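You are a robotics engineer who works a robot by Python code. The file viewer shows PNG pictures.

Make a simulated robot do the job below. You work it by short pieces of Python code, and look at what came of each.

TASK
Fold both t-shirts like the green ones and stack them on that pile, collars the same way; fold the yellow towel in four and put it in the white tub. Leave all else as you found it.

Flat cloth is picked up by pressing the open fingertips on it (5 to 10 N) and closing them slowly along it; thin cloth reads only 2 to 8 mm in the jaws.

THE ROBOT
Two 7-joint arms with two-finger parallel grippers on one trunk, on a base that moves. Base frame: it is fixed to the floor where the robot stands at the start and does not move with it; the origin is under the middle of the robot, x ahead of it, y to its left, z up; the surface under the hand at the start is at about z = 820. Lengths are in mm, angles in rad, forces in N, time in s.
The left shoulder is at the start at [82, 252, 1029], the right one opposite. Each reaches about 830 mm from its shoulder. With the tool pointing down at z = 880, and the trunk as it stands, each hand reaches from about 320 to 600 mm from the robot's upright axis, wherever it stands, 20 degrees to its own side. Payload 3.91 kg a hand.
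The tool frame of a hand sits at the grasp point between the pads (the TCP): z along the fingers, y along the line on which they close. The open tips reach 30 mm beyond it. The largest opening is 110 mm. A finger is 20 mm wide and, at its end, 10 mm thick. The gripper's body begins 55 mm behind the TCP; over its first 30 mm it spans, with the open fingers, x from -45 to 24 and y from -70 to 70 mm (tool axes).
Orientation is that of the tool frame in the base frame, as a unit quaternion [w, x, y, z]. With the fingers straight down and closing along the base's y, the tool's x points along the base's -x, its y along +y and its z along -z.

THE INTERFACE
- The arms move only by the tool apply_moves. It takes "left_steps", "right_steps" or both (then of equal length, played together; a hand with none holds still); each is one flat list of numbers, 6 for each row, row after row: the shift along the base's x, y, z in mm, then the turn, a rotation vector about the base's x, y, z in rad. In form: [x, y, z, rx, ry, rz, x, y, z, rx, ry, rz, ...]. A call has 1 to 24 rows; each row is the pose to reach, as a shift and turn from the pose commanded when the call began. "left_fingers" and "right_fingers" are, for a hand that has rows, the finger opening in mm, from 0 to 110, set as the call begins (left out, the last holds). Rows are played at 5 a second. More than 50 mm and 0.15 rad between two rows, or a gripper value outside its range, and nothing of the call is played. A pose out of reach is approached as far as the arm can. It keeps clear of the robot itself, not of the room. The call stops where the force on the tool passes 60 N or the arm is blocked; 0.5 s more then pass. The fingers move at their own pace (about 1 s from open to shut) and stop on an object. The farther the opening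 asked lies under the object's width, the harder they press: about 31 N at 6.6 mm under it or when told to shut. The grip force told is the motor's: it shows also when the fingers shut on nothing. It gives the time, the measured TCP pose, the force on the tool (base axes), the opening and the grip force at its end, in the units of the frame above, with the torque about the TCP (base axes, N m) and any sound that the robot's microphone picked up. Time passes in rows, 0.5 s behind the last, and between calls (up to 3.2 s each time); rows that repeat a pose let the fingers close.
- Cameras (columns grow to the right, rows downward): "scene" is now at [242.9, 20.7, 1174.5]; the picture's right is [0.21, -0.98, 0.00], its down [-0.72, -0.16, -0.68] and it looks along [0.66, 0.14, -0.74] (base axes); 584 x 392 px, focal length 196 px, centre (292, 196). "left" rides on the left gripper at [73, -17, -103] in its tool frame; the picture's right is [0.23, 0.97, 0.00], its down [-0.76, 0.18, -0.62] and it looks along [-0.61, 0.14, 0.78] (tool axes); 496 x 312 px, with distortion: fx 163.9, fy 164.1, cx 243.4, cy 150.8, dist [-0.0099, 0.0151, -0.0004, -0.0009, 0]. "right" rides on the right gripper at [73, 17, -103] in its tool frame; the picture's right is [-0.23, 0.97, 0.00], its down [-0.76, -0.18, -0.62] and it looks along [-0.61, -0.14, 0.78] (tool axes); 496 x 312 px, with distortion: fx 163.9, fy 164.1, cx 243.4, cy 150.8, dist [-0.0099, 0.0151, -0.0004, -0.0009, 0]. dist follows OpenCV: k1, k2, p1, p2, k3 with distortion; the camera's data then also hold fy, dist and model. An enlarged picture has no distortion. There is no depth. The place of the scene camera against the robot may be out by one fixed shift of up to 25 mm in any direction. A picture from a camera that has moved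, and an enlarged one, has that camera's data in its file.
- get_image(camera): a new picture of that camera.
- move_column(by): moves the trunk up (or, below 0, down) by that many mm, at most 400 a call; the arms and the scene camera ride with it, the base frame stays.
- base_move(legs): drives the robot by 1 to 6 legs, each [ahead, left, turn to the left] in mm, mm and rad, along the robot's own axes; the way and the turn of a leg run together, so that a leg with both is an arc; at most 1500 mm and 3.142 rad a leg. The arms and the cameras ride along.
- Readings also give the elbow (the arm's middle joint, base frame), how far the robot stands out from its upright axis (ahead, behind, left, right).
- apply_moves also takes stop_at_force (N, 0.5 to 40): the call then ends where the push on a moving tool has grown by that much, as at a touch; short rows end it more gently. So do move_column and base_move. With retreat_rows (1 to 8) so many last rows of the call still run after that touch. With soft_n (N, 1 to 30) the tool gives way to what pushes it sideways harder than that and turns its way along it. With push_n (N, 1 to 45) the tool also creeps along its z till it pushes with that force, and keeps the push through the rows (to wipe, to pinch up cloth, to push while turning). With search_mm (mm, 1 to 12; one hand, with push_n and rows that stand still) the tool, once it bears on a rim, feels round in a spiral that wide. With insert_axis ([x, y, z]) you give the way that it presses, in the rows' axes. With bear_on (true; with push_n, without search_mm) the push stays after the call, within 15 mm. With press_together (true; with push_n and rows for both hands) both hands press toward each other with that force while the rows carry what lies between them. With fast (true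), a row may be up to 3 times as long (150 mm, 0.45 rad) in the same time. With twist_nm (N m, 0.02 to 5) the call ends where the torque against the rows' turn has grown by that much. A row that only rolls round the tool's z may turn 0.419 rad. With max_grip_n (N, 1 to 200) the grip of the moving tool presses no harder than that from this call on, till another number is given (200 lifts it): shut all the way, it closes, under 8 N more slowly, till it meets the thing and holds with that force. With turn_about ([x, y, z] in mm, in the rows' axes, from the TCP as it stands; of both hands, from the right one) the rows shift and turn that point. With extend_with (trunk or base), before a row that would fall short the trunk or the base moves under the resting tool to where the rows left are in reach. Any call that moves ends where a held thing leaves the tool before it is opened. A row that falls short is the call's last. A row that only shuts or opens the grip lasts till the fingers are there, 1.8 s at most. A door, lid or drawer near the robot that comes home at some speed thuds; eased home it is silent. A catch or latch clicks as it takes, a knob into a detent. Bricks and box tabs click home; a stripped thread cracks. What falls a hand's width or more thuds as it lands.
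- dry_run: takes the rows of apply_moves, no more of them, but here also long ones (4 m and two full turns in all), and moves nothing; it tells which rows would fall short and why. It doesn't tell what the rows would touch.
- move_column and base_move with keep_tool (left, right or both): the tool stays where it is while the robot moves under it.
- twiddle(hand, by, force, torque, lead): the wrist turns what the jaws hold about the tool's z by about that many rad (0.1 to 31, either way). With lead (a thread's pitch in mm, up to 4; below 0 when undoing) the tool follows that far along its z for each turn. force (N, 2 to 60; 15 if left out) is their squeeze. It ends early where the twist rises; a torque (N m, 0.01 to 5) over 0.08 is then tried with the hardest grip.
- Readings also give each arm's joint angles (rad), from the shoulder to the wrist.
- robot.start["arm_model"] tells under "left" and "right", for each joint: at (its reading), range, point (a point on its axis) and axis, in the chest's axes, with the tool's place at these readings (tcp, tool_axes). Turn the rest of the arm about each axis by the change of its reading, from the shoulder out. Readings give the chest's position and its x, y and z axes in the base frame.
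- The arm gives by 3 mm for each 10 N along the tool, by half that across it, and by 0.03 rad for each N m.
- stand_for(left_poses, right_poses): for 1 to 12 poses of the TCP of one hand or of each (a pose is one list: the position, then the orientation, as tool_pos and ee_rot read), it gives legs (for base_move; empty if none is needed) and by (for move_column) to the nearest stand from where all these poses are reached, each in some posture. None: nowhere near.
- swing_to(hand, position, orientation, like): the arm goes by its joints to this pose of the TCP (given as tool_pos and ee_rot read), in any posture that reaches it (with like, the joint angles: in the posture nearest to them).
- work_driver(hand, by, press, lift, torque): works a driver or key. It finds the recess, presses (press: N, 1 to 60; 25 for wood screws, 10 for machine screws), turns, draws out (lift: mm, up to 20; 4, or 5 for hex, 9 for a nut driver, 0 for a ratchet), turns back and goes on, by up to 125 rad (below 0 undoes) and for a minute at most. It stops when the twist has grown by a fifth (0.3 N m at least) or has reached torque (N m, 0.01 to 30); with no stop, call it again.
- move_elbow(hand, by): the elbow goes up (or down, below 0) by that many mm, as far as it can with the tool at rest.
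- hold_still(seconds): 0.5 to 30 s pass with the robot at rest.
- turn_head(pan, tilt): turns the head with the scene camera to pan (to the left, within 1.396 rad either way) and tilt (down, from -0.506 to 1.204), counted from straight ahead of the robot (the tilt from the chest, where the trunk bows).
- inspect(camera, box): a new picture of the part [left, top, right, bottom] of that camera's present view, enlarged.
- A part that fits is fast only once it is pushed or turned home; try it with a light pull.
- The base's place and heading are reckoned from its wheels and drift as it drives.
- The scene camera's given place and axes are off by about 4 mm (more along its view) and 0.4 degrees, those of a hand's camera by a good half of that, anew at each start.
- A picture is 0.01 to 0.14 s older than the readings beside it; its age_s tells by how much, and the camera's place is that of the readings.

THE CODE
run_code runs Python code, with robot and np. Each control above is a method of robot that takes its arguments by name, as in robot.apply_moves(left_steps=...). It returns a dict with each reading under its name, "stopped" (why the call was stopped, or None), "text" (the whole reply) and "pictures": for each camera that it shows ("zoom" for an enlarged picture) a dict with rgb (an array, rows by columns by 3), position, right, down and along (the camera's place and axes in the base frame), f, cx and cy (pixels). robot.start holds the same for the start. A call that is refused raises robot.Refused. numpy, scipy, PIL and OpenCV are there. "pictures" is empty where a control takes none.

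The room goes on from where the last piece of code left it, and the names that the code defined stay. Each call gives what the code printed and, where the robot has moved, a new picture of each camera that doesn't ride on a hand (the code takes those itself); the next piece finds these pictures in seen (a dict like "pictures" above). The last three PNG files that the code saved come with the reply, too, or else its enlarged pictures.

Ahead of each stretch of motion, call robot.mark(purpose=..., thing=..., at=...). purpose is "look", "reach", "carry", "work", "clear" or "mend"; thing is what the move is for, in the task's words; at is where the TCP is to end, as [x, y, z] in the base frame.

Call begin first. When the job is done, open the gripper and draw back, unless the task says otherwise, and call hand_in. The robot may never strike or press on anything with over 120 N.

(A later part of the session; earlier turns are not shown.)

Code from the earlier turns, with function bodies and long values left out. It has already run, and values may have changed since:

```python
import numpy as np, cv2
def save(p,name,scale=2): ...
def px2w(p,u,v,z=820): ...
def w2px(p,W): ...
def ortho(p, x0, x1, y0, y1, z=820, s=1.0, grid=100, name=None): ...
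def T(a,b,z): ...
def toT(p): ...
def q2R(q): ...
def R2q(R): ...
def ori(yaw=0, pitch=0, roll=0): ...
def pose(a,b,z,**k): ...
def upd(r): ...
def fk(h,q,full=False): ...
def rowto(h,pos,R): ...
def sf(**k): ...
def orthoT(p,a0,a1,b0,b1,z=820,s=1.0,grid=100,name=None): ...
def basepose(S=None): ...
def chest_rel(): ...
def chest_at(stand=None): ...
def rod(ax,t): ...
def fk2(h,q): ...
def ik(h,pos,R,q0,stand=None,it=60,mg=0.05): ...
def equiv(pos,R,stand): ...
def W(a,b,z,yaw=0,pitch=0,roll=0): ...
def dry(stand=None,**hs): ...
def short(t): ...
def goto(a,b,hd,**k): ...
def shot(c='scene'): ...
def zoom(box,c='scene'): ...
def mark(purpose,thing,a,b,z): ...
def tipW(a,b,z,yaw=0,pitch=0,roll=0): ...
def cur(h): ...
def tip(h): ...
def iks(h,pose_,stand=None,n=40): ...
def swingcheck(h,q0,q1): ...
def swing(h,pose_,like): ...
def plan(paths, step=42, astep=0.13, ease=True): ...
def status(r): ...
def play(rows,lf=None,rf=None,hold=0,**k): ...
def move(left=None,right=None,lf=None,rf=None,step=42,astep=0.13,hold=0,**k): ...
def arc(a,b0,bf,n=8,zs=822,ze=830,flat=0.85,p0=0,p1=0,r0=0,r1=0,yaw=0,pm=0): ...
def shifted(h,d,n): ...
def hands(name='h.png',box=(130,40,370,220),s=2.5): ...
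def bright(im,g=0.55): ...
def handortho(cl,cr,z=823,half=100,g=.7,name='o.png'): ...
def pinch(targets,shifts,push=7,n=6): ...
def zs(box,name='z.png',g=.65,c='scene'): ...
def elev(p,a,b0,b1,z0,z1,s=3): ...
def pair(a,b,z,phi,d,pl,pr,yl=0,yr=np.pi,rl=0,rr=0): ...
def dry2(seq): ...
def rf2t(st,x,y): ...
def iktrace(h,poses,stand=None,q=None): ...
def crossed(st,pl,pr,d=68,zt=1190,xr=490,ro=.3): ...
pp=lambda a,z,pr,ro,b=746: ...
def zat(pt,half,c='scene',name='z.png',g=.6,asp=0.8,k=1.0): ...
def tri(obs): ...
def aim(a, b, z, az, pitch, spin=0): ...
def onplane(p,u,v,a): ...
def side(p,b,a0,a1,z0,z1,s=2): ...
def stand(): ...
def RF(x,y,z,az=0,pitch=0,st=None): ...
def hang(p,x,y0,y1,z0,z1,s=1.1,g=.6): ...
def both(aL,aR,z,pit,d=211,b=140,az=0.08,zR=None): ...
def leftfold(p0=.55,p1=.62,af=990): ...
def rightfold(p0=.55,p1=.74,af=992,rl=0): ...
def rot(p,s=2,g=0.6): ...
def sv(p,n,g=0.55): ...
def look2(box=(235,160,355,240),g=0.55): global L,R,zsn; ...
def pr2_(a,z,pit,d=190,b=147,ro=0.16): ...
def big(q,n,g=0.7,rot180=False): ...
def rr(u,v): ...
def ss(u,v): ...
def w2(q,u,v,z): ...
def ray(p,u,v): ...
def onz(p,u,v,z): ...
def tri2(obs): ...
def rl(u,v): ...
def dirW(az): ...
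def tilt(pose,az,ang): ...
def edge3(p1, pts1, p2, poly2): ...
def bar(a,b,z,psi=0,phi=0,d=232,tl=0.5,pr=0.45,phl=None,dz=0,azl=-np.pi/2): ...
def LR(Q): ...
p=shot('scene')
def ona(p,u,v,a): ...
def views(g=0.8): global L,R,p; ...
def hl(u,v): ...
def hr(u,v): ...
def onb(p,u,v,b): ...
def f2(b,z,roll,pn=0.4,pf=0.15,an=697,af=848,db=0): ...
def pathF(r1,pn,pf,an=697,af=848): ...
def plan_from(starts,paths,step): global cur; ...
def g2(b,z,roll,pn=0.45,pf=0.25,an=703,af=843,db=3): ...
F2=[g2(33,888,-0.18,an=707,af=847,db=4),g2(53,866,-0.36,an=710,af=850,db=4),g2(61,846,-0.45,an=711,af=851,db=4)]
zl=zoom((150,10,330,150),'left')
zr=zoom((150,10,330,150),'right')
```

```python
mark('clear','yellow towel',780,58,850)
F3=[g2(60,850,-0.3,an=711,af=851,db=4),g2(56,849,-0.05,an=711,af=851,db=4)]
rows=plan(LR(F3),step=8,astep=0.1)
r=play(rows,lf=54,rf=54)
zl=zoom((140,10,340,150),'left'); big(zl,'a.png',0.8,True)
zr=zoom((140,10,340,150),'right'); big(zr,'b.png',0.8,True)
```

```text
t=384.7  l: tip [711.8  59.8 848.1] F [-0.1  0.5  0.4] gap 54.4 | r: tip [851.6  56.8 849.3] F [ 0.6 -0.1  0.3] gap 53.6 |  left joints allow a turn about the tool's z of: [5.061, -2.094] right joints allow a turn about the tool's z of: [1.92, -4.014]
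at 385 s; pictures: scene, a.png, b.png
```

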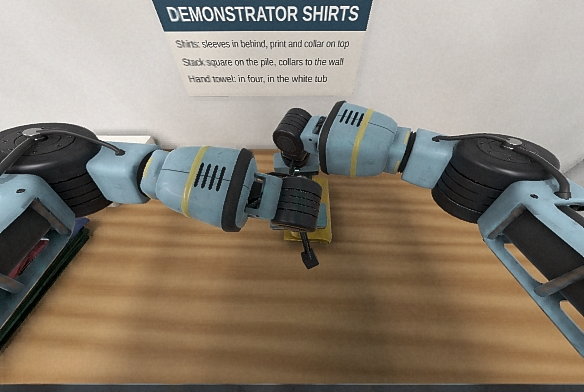

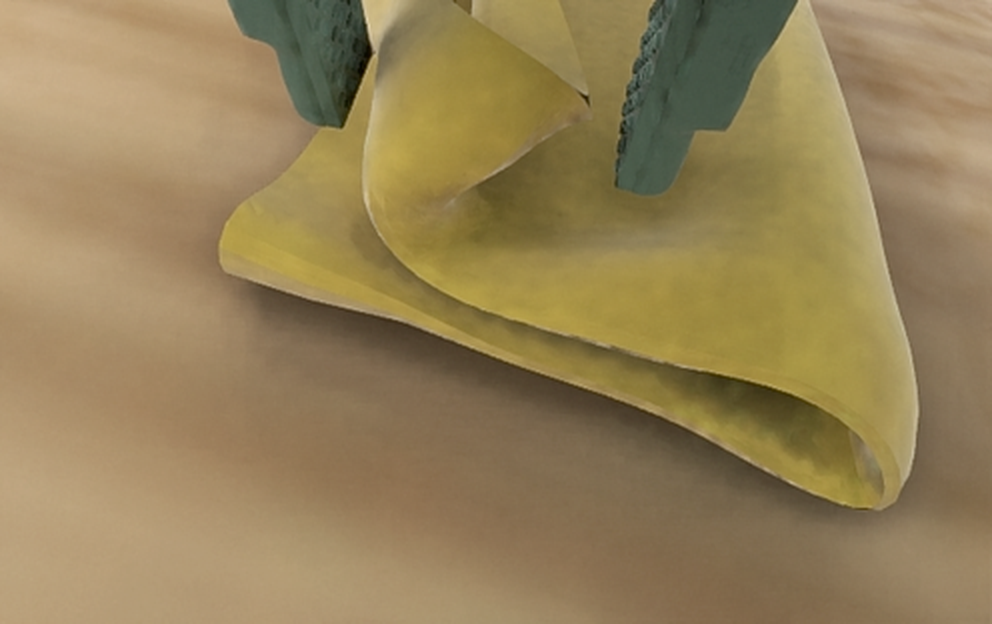

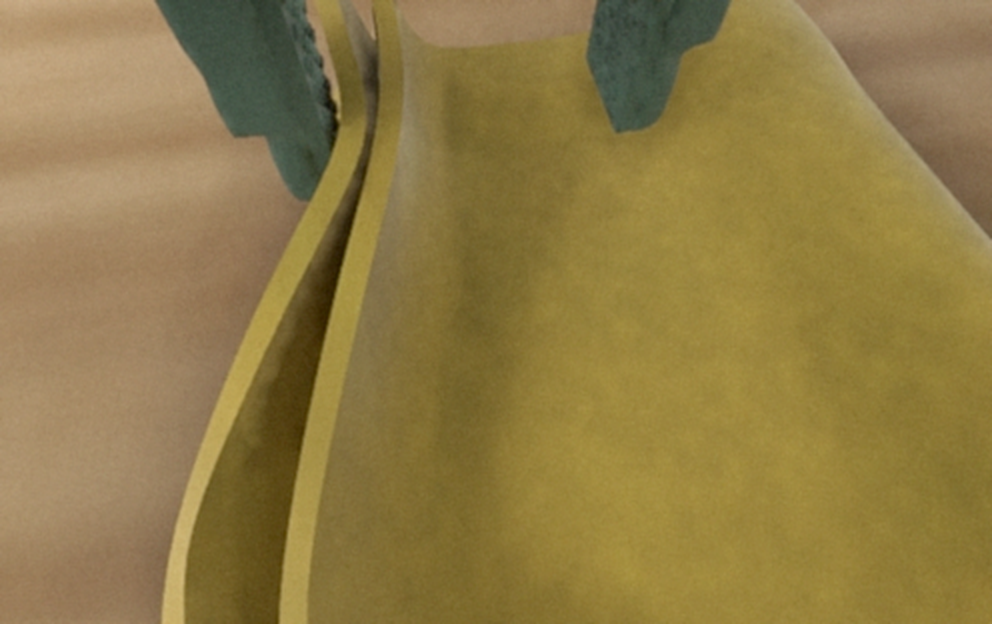

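```python
mark('clear','yellow towel',780,135,880)
F4=[g2(80,854,-0.1,an=706,af=852,db=0),g2(105,851,-0.1,an=704,af=852,db=0),g2(128,845,-0.08,an=704,af=852,db=0)]
print(short(dry(None,**LR(F4))))
r=move(**LR(F4),step=14)
zl=zoom((60,0,320,164),'left'); big(zl,'a.png',0.8,True)
zr=zoom((60,0,320,164),'right'); big(zr,'b.png',0.8,True)
```

```text
ok
t=386.9  l: tip [703.9 127.8 844.9] F [-0.1  0.2  0.3] gap 54.4 | r: tip [851.6 127.1 844.5] F [ 0.6 -0.   0.3] gap 53.6 |  left joints allow a turn about the tool's z of: [5.236, -2.094] right joints allow a turn about the tool's z of: [1.92, -4.014]
at 387 s; pictures: scene, a.png, b.png
```

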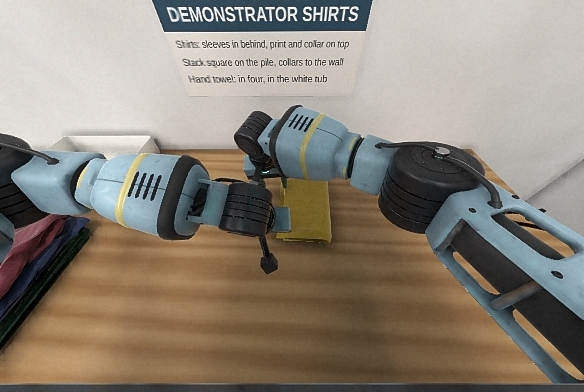

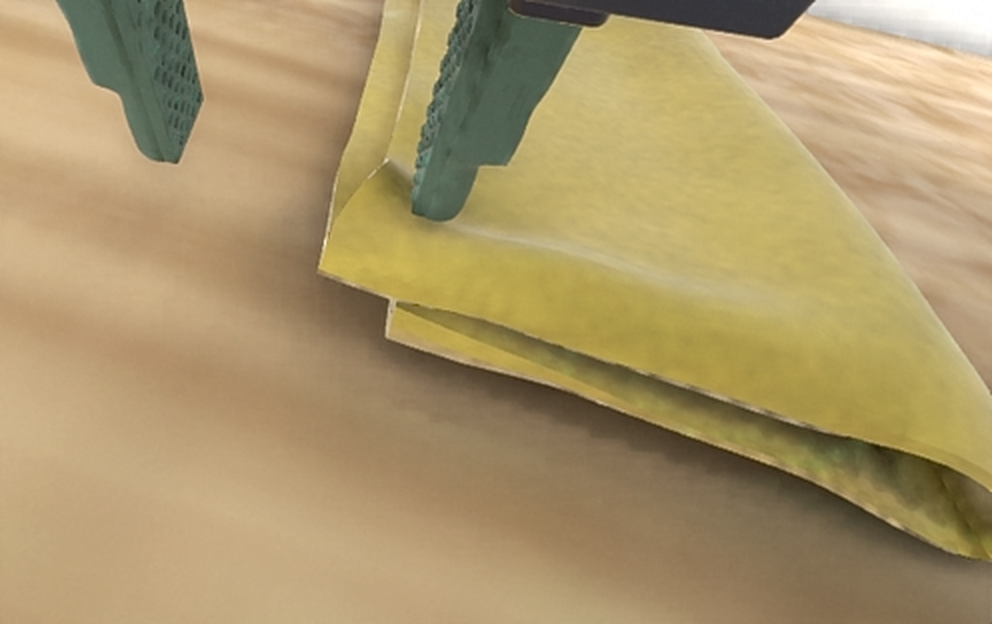

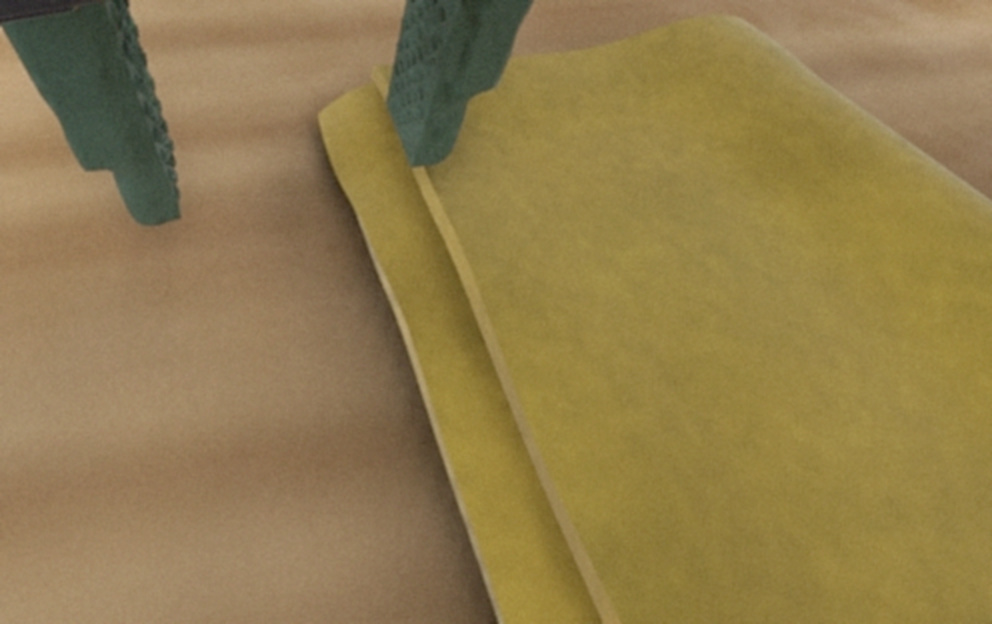

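```python
mark('reach','yellow towel',695,32,832)
def gl(a,b,z,az=-np.pi/2+0.08,pit=0.35,ro=0.2): return tilt(aim(a,b,z,az,pit),az,ro)
pl=[tipW(704,136,868,0,0.45,-0.08),aim(700,115,895,-0.45,0.42),gl(696,70,895,-1.0,0.38,0.1),gl(694,36,878)]
pr=[tipW(852,133,872,0,0.25,-0.06),tipW(845,70,935,0,0.25,0),tipW(800,-60,980,0,0.3,0),tipW(740,-170,990,0,0.3,0)]
print(short(dry(None,left=pl+[gl(694,32,833)],right=pr+[pr[-1]])))
r=move(left=pl,right=pr,lf=62,rf=54,step=42)
zsn=zoom((240,160,380,254),'scene'); big(zsn,'c.png',0.8)
zl=zoom((90,0,390,190),'left'); big(zl,'a.png',0.8,True)
```

```text
ok
t=390.1  l: tip [693.9  35.9 878.1] F [-0.1 -0.1  0.2] gap 62.4 | r: tip [ 740.3 -169.7  990.2] F [0.6 0.1 0. ] gap 53.6 |  left joints allow a turn about the tool's z of: [3.142, -2.967] right joints allow a turn about the tool's z of: [1.92, -4.014]
at 390 s; pictures: scene, c.png, a.png
```

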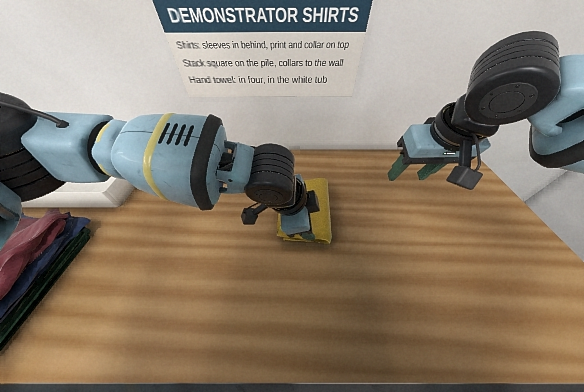

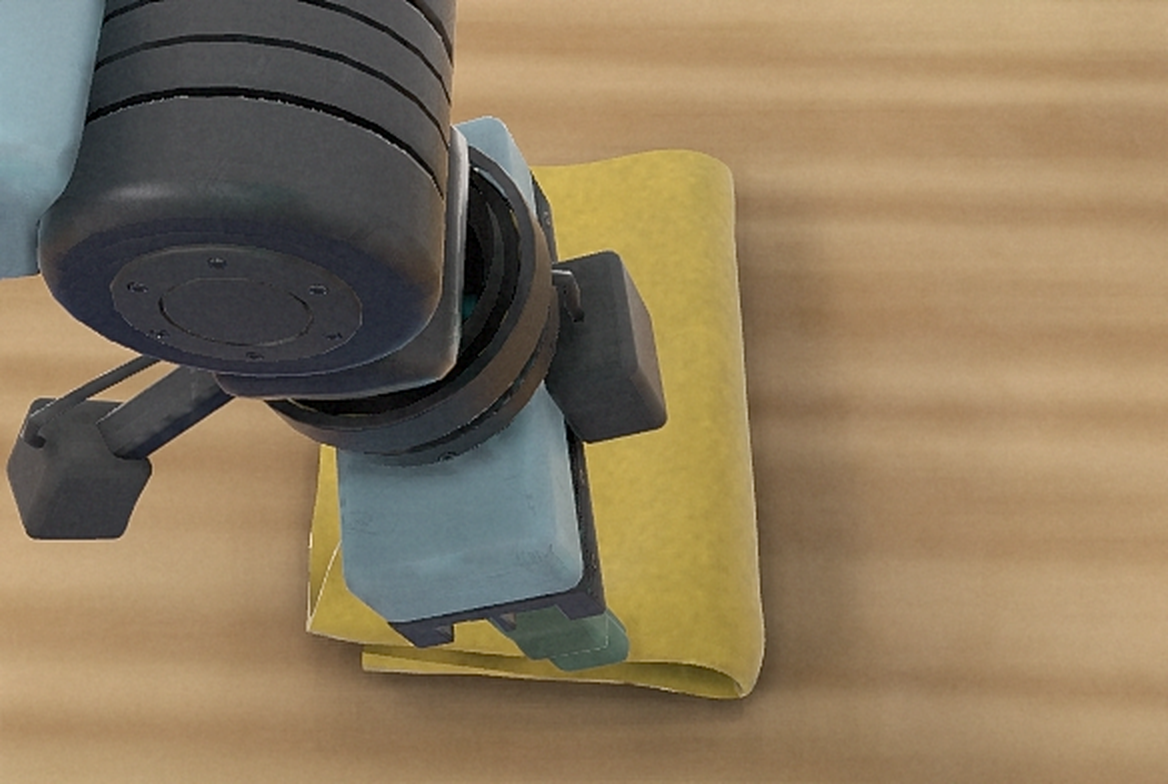

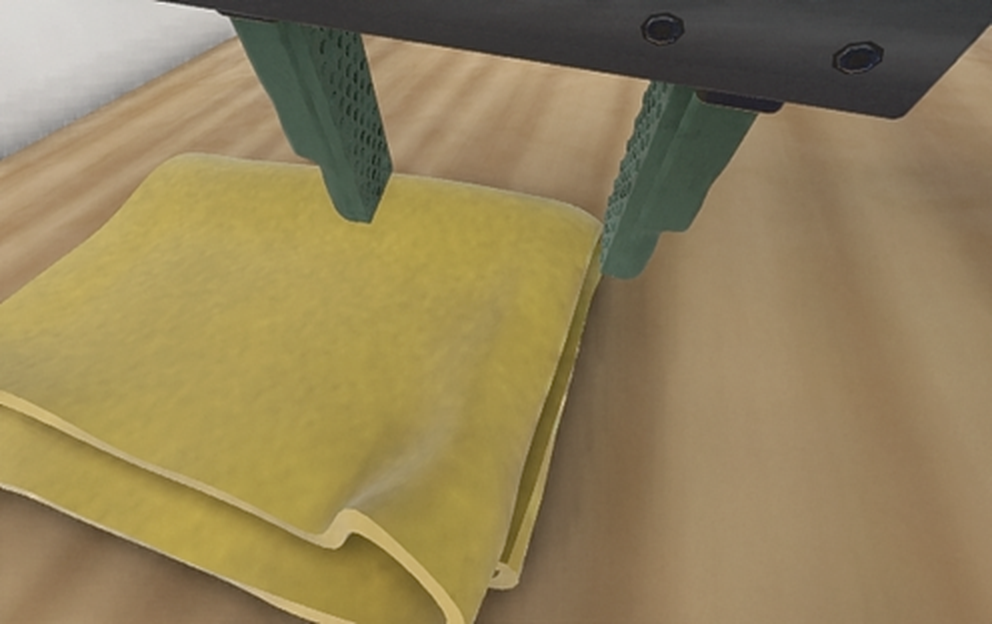

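```python
print('bottom corner',tri2([rl(515,585),ss(362,668)]))
print('top corner',np.round(onz(*ss(308,628),838),1))
for n,u,v,z in (('bot near',500,678,826),('bot near',640,688,826),('fold near',752,690,828),('fold near side',764,640,838),('fold far',733,170,840),('top near',450,646,840),('top near',680,660,846)): print(n,np.round(onz(*ss(u,v),z),1))
for n,u,v,z in (('bot near',548,460,826),('bot near',585,335,826),('top near',525,470,840),('top near',575,290,842),('inner edge',0,485,834),('inner edge',320,622,834),('top edge',0,395,840),('top edge',320,540,840)): print(n,np.round(onz(*rl(u,v),z),1))
zr=zoom((250,0,496,155),'right'); big(zr,'b.png',0.8,True)
R=shot('right'); rot(R,2,0.8).save('h.png')
```

```text
bottom corner (array([675. ,  98.3, 830.9]), [1.1, 1.1])
top corner [685.6 113.9 838. ]
bot near [675.1  55.8 826. ]
bot near [671.5  13.5 826. ]
fold near [669.7 -19.8 828. ]
fold near side [680.9 -23.4 838. ]
fold far [880.8 -38.8 840. ]
top near [678.2  71.  840. ]
top near [670.    3.9 846. ]
bot near [673.2  69.3 826. ]
bot near [669.4  27.9 826. ]
top near [675.6  80.2 840. ]
top near [672.6  24.5 842. ]
inner edge [813.5 113.9 834. ]
inner edge [711.  116.4 834. ]
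top edge [835.9  96.2 840. ]
top edge [716.3 105.2 840. ]
at 390 s; pictures: b.png, h.png
```

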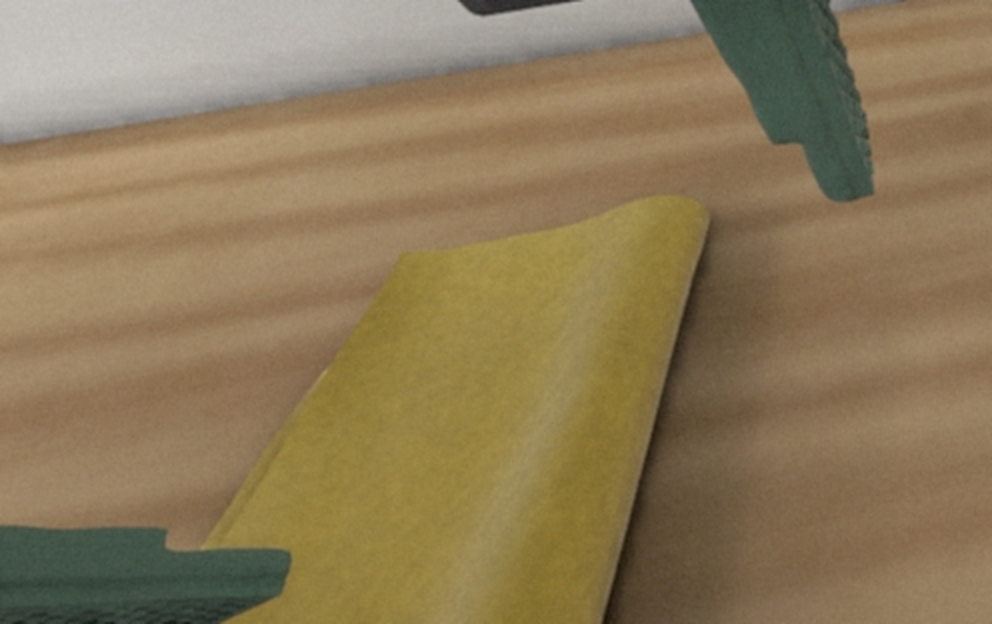

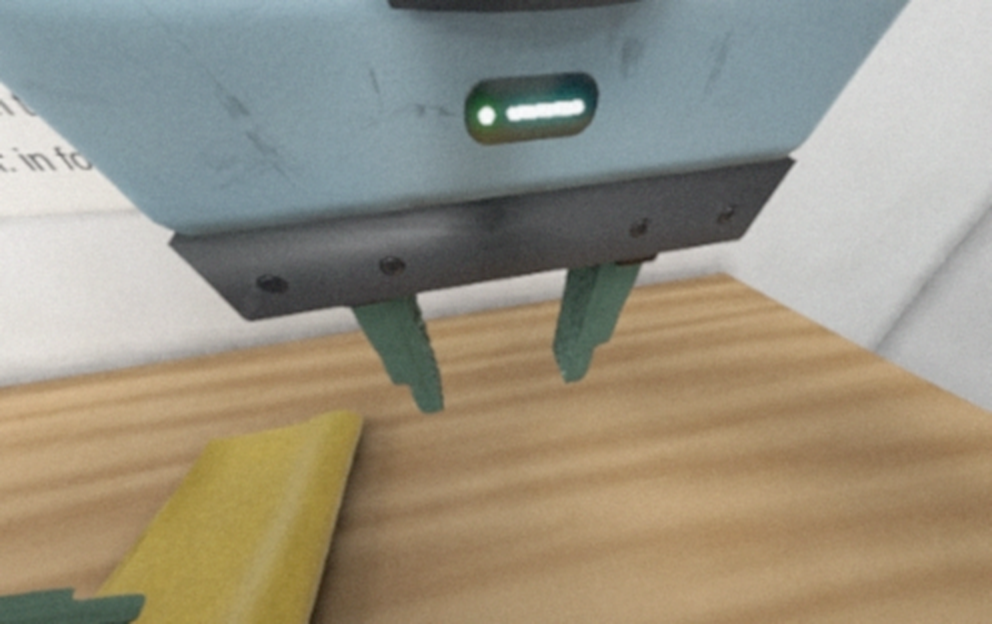

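```python
r=move(left=[gl(690,37,844)],lf=56,step=18)
zl=zoom((130,10,350,150),'left'); big(zl,'a.png',0.8,True)
pinch({'left':gl(690,36,834)},{'left':(19,1.5,-2)},push=9)
zl=zoom((130,10,350,150),'left'); big(zl,'b.png',0.8,True)
```

```text
t=391.1  l: tip [689.9  37.2 844.1] F [-0.1 -0.1  0.3] gap 55.6 | r: tip [ 740.1 -169.7  990.2] F [0.6 0.1 0.1] gap 53.6 |  left joints allow a turn about the tool's z of: [3.316, -3.84]
t=392.7  l: tip [691.7  33.6 828.4] F [-2.2  3.5  8. ] gap 55.6 | r: tip [ 739.9 -169.1  990. ] F [0.6 0.3 0.2] gap 53.6 |  left joints allow a turn about the tool's z of: [3.491, -3.84]
t=394.5  l: tip [709.5  33.5 829.6] F [-2.4 -0.6 10. ] gap 10.0 | r: tip [ 739.8 -169.5  990.2] F [ 0.4 -0.4  0.3] gap 53.6 |  left joints allow a turn about the tool's z of: [3.142, -3.84]
at 395 s; pictures: scene, a.png, b.png
```

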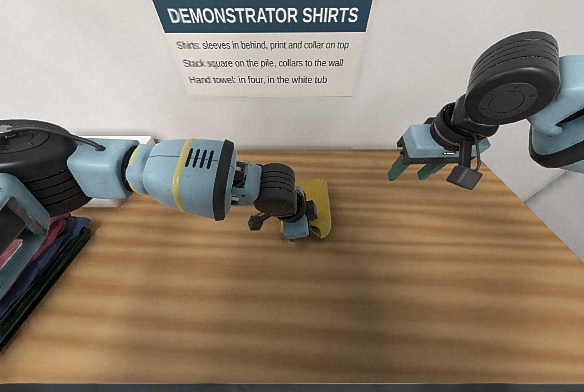

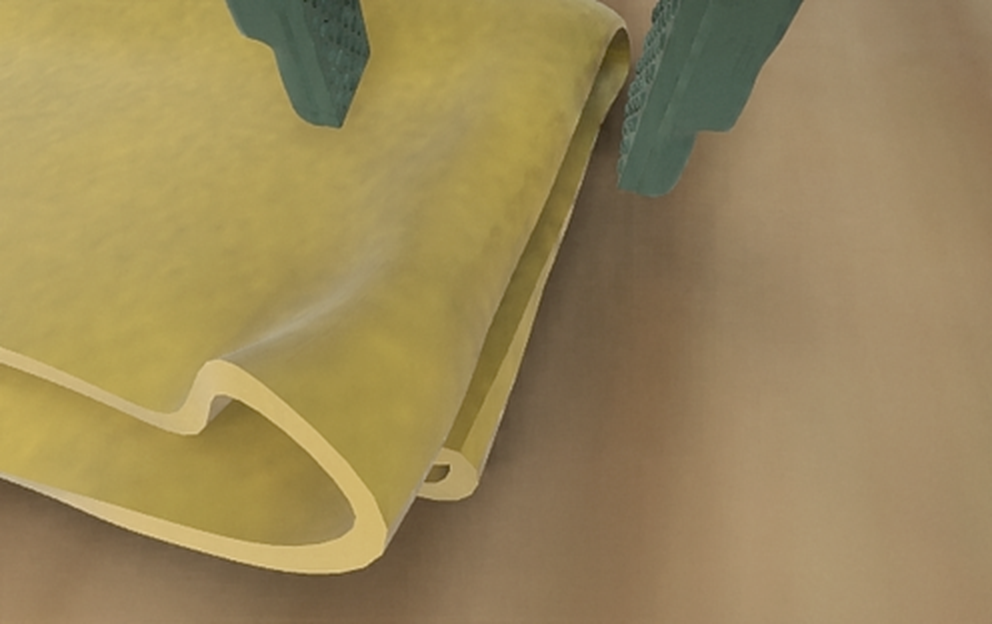

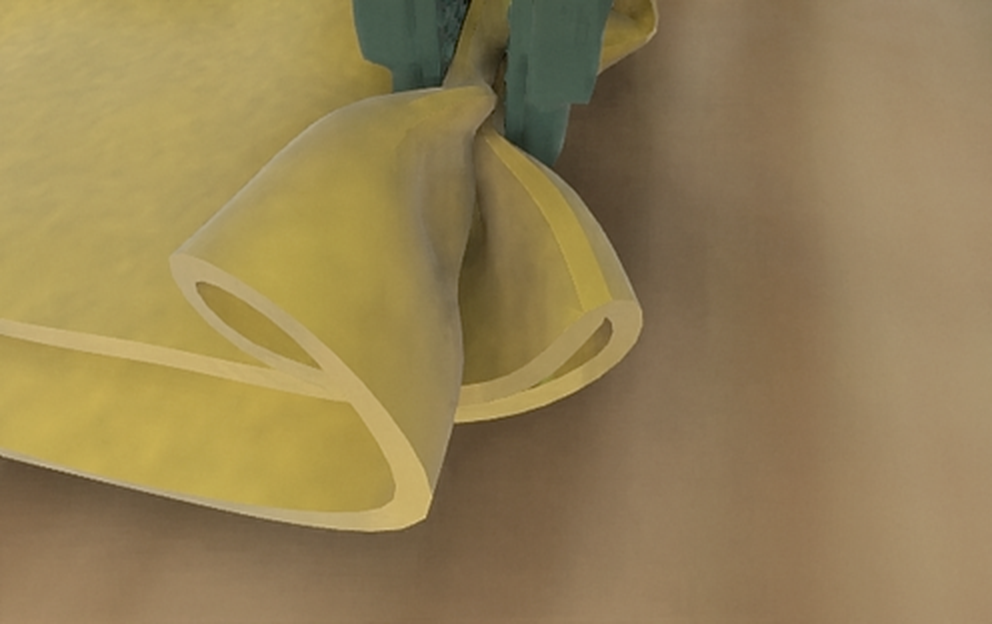

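```python
mark('carry','yellow towel',893,190,1090)
pl=[gl(716,34,865),gl(745,36,925,ro=0.15),gl(800,45,995,-1.35,ro=0.1),gl(850,90,1055,-0.8,0.38,0.05),gl(890,190,1090,0.0,0.42,0.0)]
print(short(dry(None,left=pl)))
st=(228,510,0)
pt=[gl(893,631,1090,0,0.42,0),gl(912,800,1085,0,0.42,0),gl(915,862,1020,0,0.42,0),gl(915,840,985,0,0.4,0.05),gl(915,760,915,0,0.38,0.12),gl(915,690,855,0,0.35,0.2),gl(915,682,842,0,0.35,0.2)]
print(short(dry(st,left=pt)))
r=move(left=pl,step=38)
views()
```

```text
ok
ok
t=398.3  l: tip [ 891.2  191.8 1085.2] F [-0.1  0.4 -0.2] gap 9.0 | r: tip [ 740.4 -169.7  989.9] F [0.4 0.  0.2] gap 53.6 |  left joints allow a turn about the tool's z of: [3.84, -2.094]
at 399 s; pictures: scene, c.png, h.png
```

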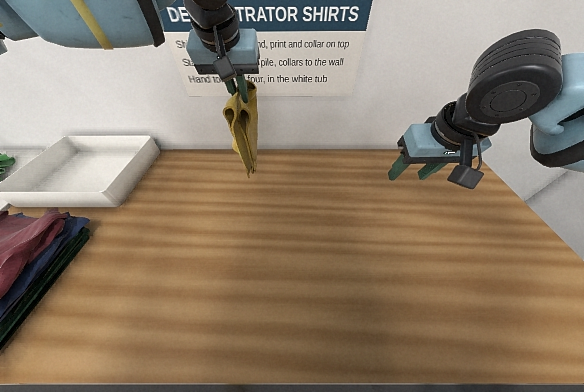

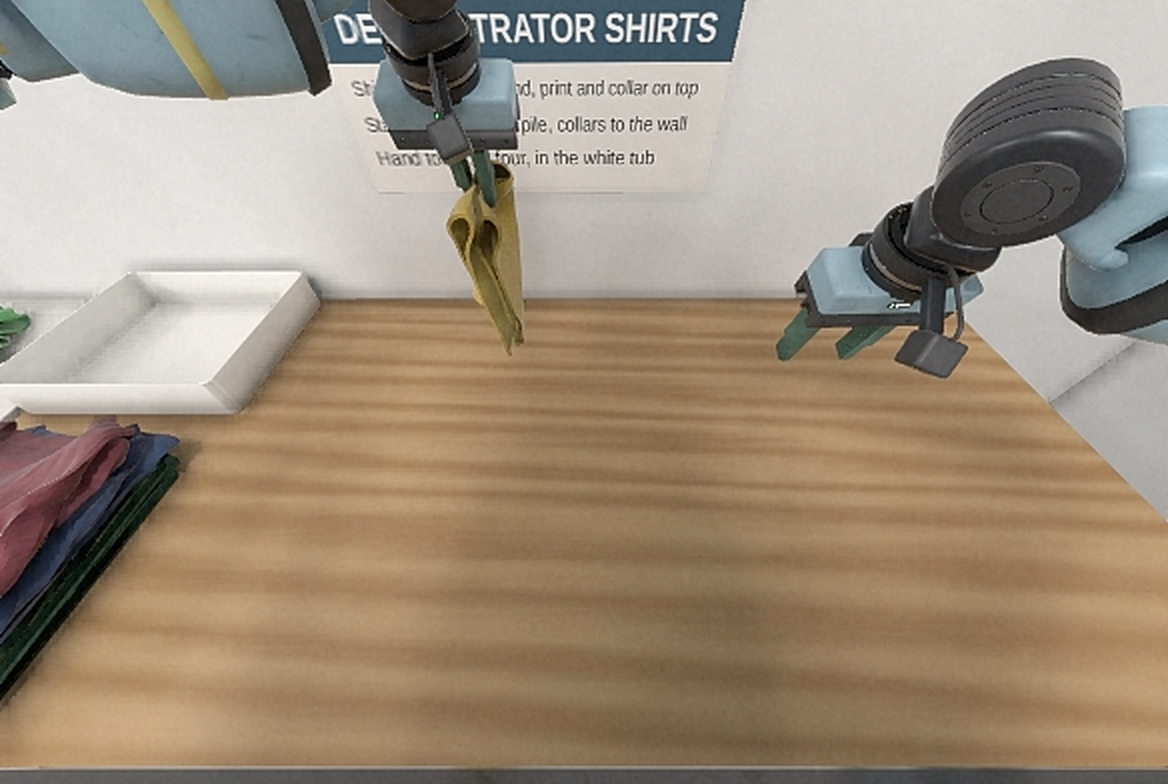

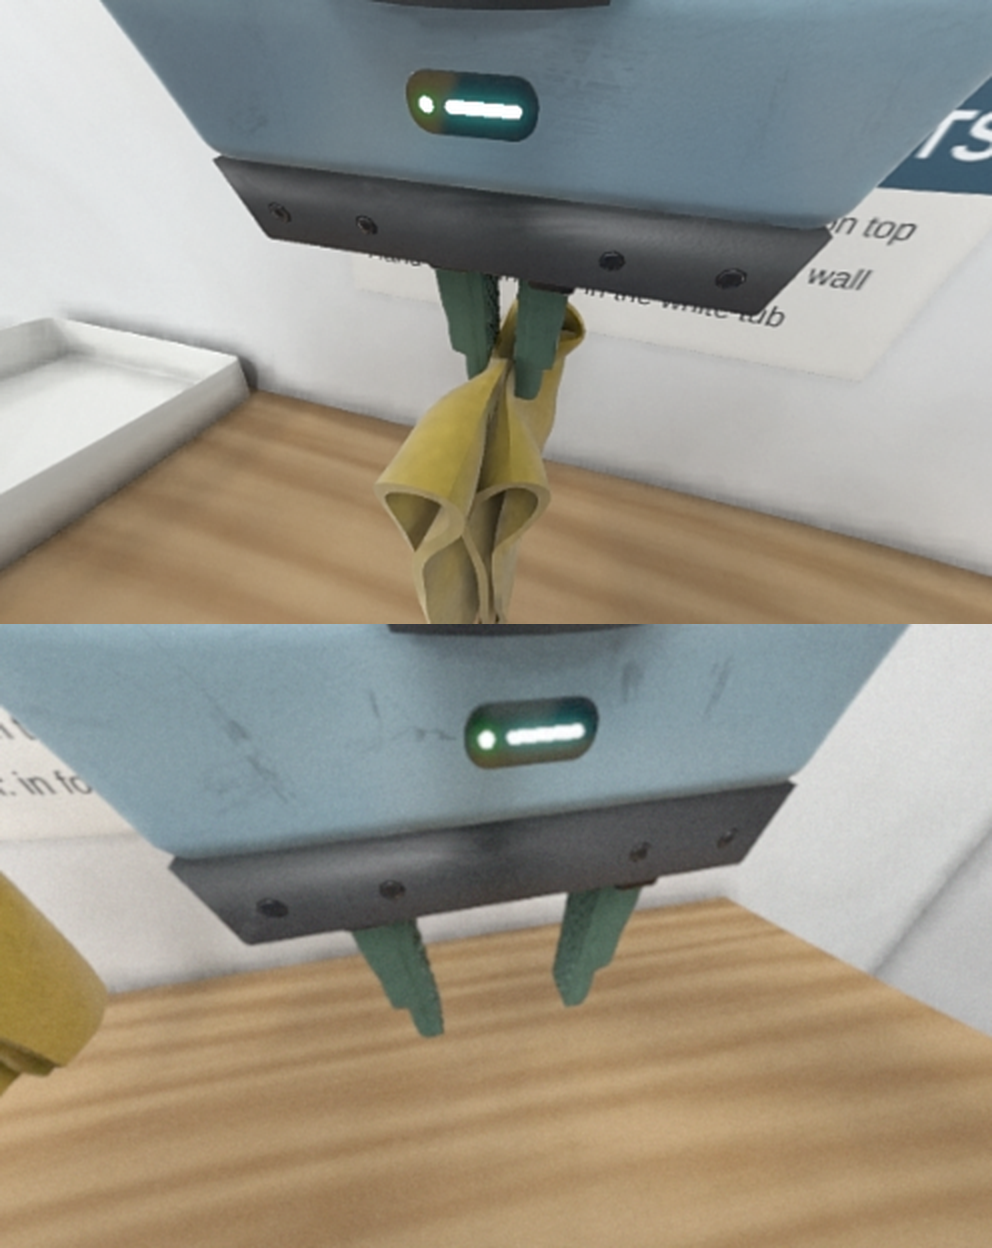

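```python
zsn=zoom((180,70,320,190),'scene'); big(zsn,'c.png',0.8)
for a_ in (820,840,860): print(np.round(ona(p,510/2,354/2,a_)))
print('far bottom',tri2([(p,478/2,302/2),hr(68,1065)]))
```

```text
[820. 174. 912.]
[840. 179. 893.]
[860. 184. 874.]
far bottom (array([945.2, 242.6, 868. ]), [30.4, 30.4])
at 401 s; pictures: c.png
```

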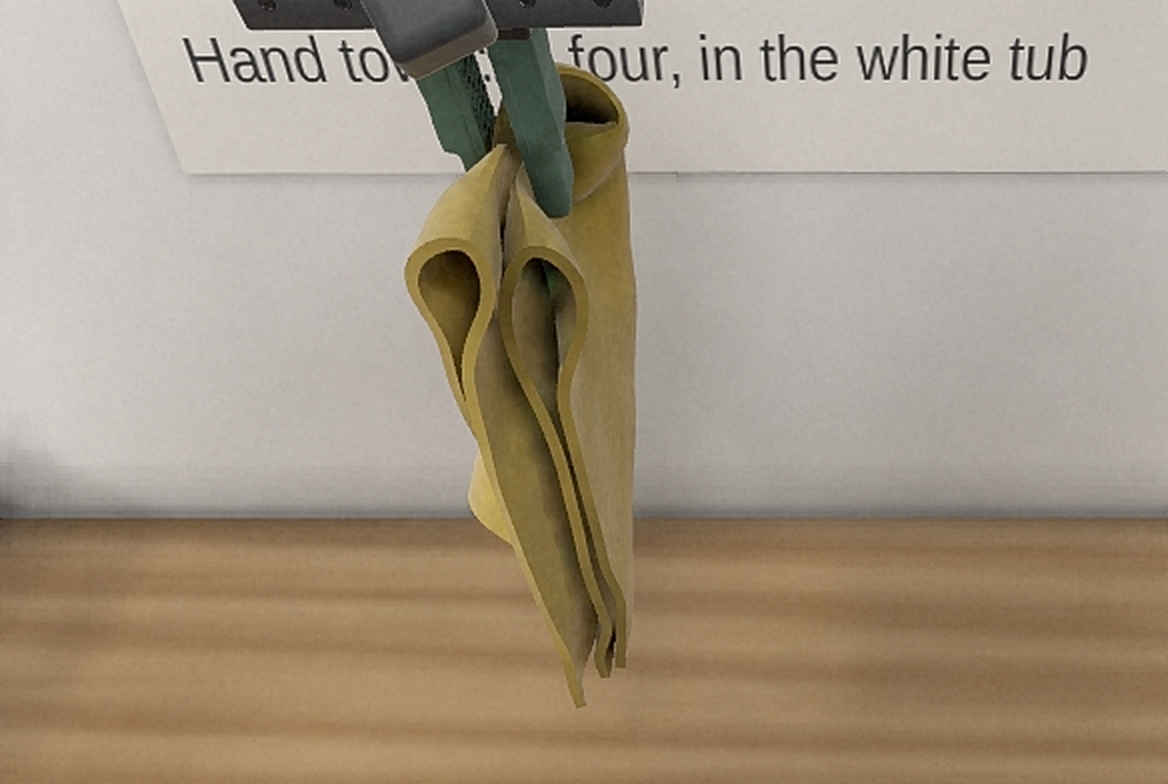

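```python
st=(228,435,0)
pt=[gl(893,557,1088,0,0.42,0),gl(925,680,1105,0,0.45,0),gl(935,820,1080,0,0.45,0),gl(935,862,1020,0,0.45,0),gl(935,840,985,0,0.42,0.05),gl(935,760,915,0,0.4,0.12),gl(935,690,855,0,0.38,0.2),gl(935,682,842,0,0.38,0.2)]
print(short(dry(st,left=pt)))
mark('carry','yellow towel',935,682,842)
r=goto(*st)
print(stand(),tip('left'),tip('right'))
zsn=zoom((110,90,290,211),'scene'); big(zsn,'c.png',1.3)
L=shot('left'); rot(L,2,1.2).save('h.png')
```

```text
ok
stand [229.9 439.9] -0.004 None
(np.float64(229.9339619860294), np.float64(439.86341417013443), -0.0040000000000000036) [ 895.46791209  558.25722442 1085.94848499] [743.98523867 197.80081131 990.17369779]
at 405 s; pictures: scene, c.png, h.png
```

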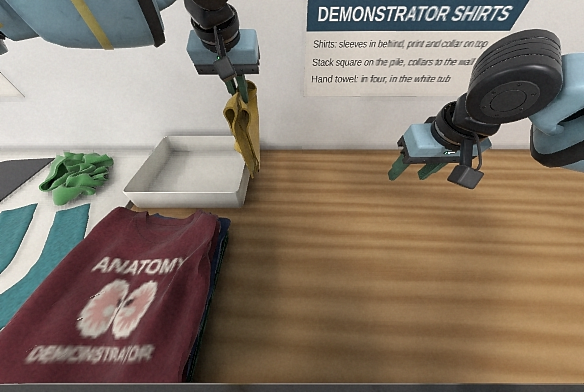

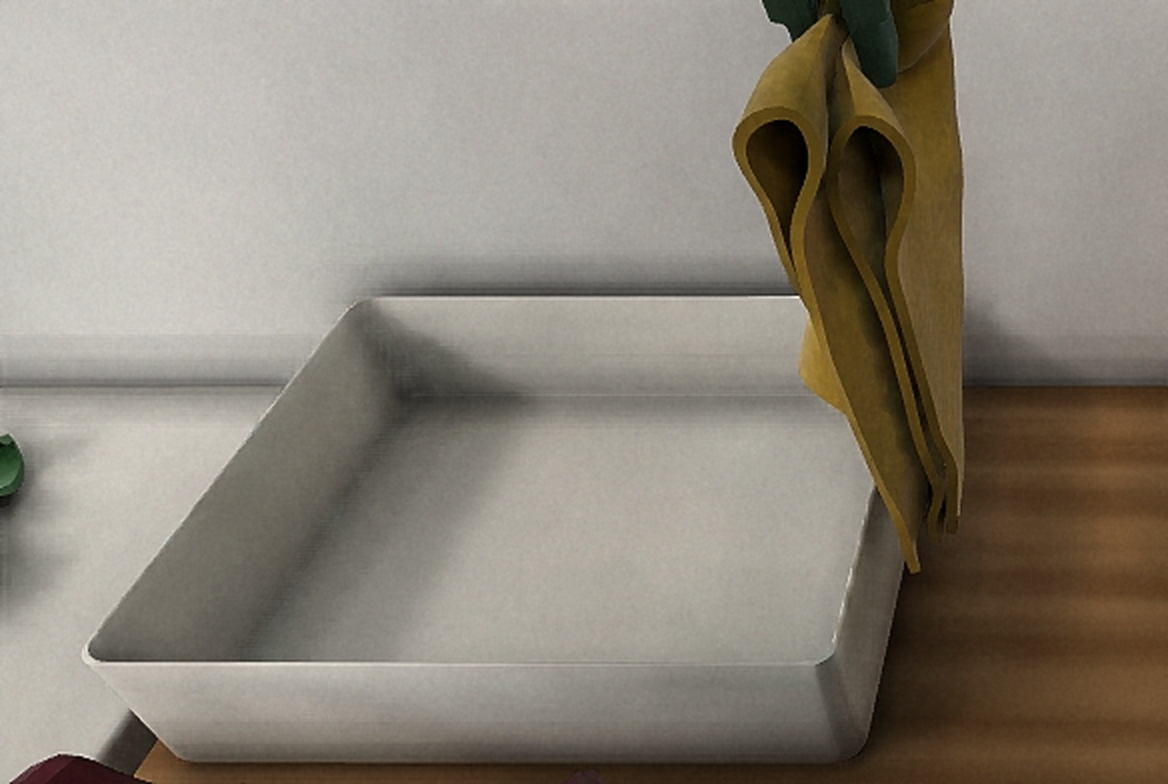

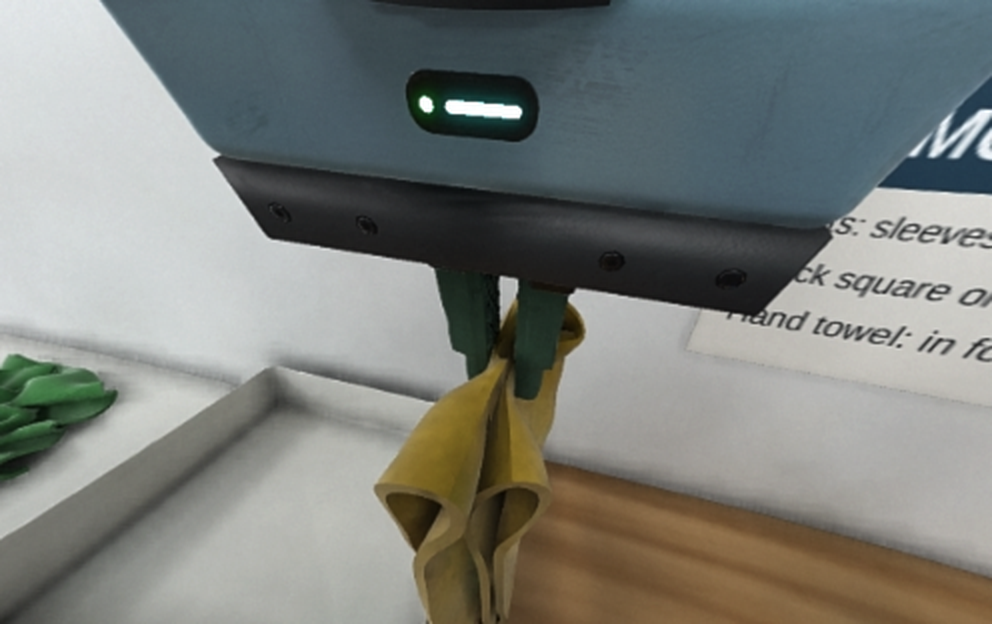

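```python
print('far-left rim',tri2([ss(360,298),hl(273,366)]))
for n,u,v,z in (('rim NL',85,658,884),('rim NR',833,660,884),('rim FL',360,298,884),('foot NL',175,760,820),('foot NR',862,758,820),('floor FL',400,397,823),('floor far',700,396,823),('floor left',270,615,823)): print(n,np.round(onz(*ss(u,v),z)))
```

```text
far-left rim (array([1071.1,  898.5,  884.1]), [0.3, 0.3])
rim NL [799. 898. 884.]
rim NR [796. 587. 884.]
rim FL [1071.  898.  884.]
foot NL [795. 897. 820.]
foot NR [794. 587. 820.]
floor FL [1063.  901.  823.]
floor far [1063.  725.  823.]
floor left [884. 894. 823.]
at 405 s; pictures: none, as the robot has not moved
```

```python
pt=[gl(922,660,1105,0,0.45,0),gl(940,800,1090,0,0.48,0),gl(942,872,1040,0,0.48,0.0),gl(942,878,1015,0,0.47,0.03)]
pt2=[gl(942,858,996,0,0.45,0.06),gl(942,825,974,0,0.44,0.09),gl(942,770,925,0,0.42,0.12),gl(942,712,866,0,0.4,0.12)]
print(short(dry(None,left=pt+pt2+[gl(942,692,846,0,0.38,0.12)])))
rows=plan({'left':pt},step=42)
r=play(rows)
zsn=zoom((100,90,280,211),'scene'); big(zsn,'c.png',1.0)
L=shot('left'); rot(L,2,1.0).save('h.png')
```

```text
ok
t=407.8  l: tip [ 942.1  878.5 1014.5] F [-0.1  0.2  0.1] gap 9.0 | r: tip [744.1 198.  990.2] F [0.7 0.3 0.2] gap 53.6 |  left joints allow a turn about the tool's z of: [3.142, -2.618]
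at 408 s; pictures: scene, c.png, h.png
```

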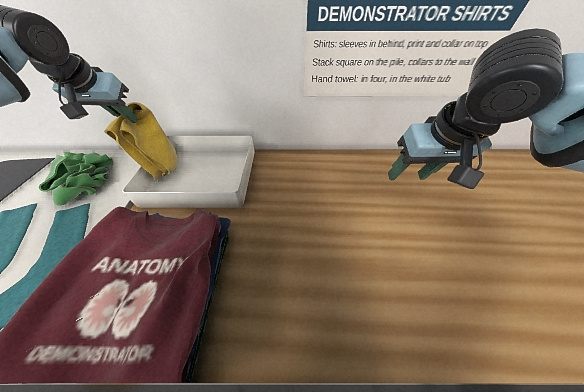

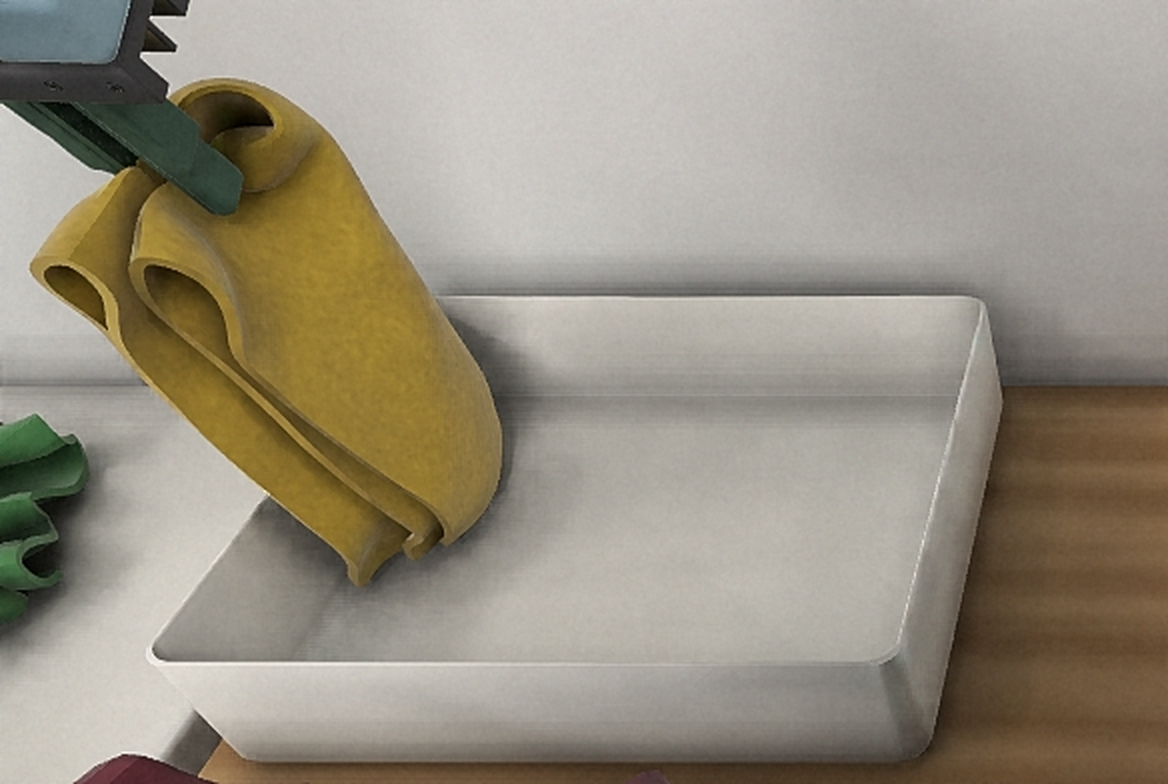

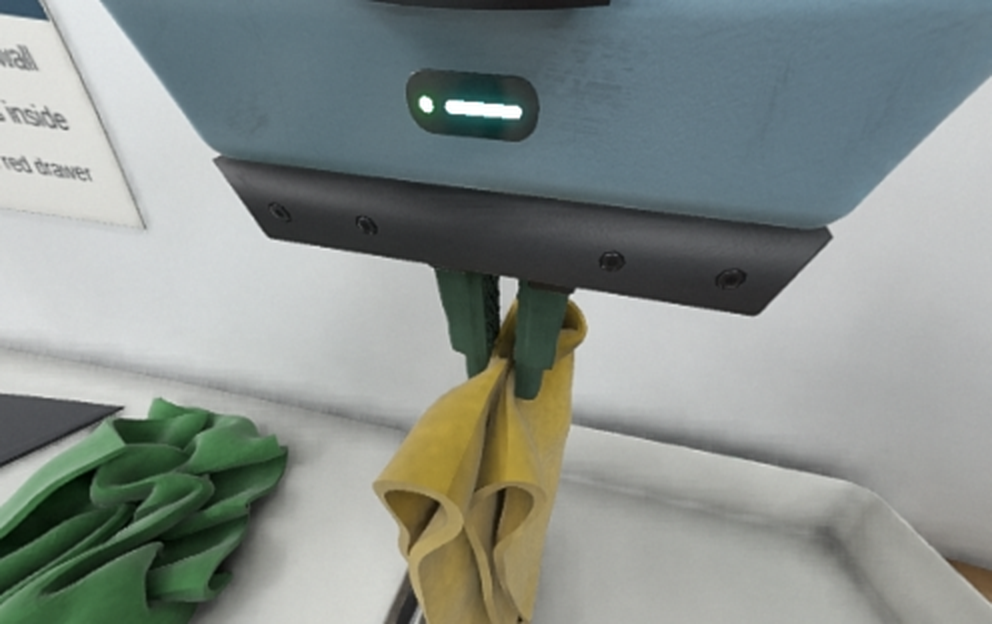

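```python
for n,u,v in (('c1',360,585),('c2',412,556),('c3',447,545),('fold',498,480)):
    print(n,[np.round(onz(*ss(u,v),z)) for z in (823,835,850)])
```

```text
c1 [array([905., 891., 823.]), array([892., 879., 835.]), array([877., 864., 850.])]
c2 [array([926., 874., 823.]), array([913., 862., 835.]), array([897., 848., 850.])]
c3 [array([934., 859., 823.]), array([921., 848., 835.]), array([905., 834., 850.])]
fold [array([987., 852., 823.]), array([973., 841., 835.]), array([954., 828., 850.])]
at 408 s; pictures: none, as the robot has not moved
```

```python
pt2=[gl(940,860,1000,0,0.45,0.06),gl(938,825,976,0,0.44,0.09),gl(936,770,925,0,0.42,0.12),gl(936,712,868,0,0.4,0.12)]
r=move(left=pt2,step=26)
zsn=zoom((110,110,280,224),'scene'); big(zsn,'c.png',1.0)
L=shot('left'); rot(L,2,1.0).save('h.png')
```

```text
t=410.6  l: tip [936.  711.2 868.5] F [-0.2  0.1 -0.2] gap 9.0 | r: tip [744.  198.  990.1] F [ 0.4 -0.1  0.1] gap 53.6 |  left joints allow a turn about the tool's z of: [3.665, -2.269]
at 411 s; pictures: scene, c.png, h.png
```

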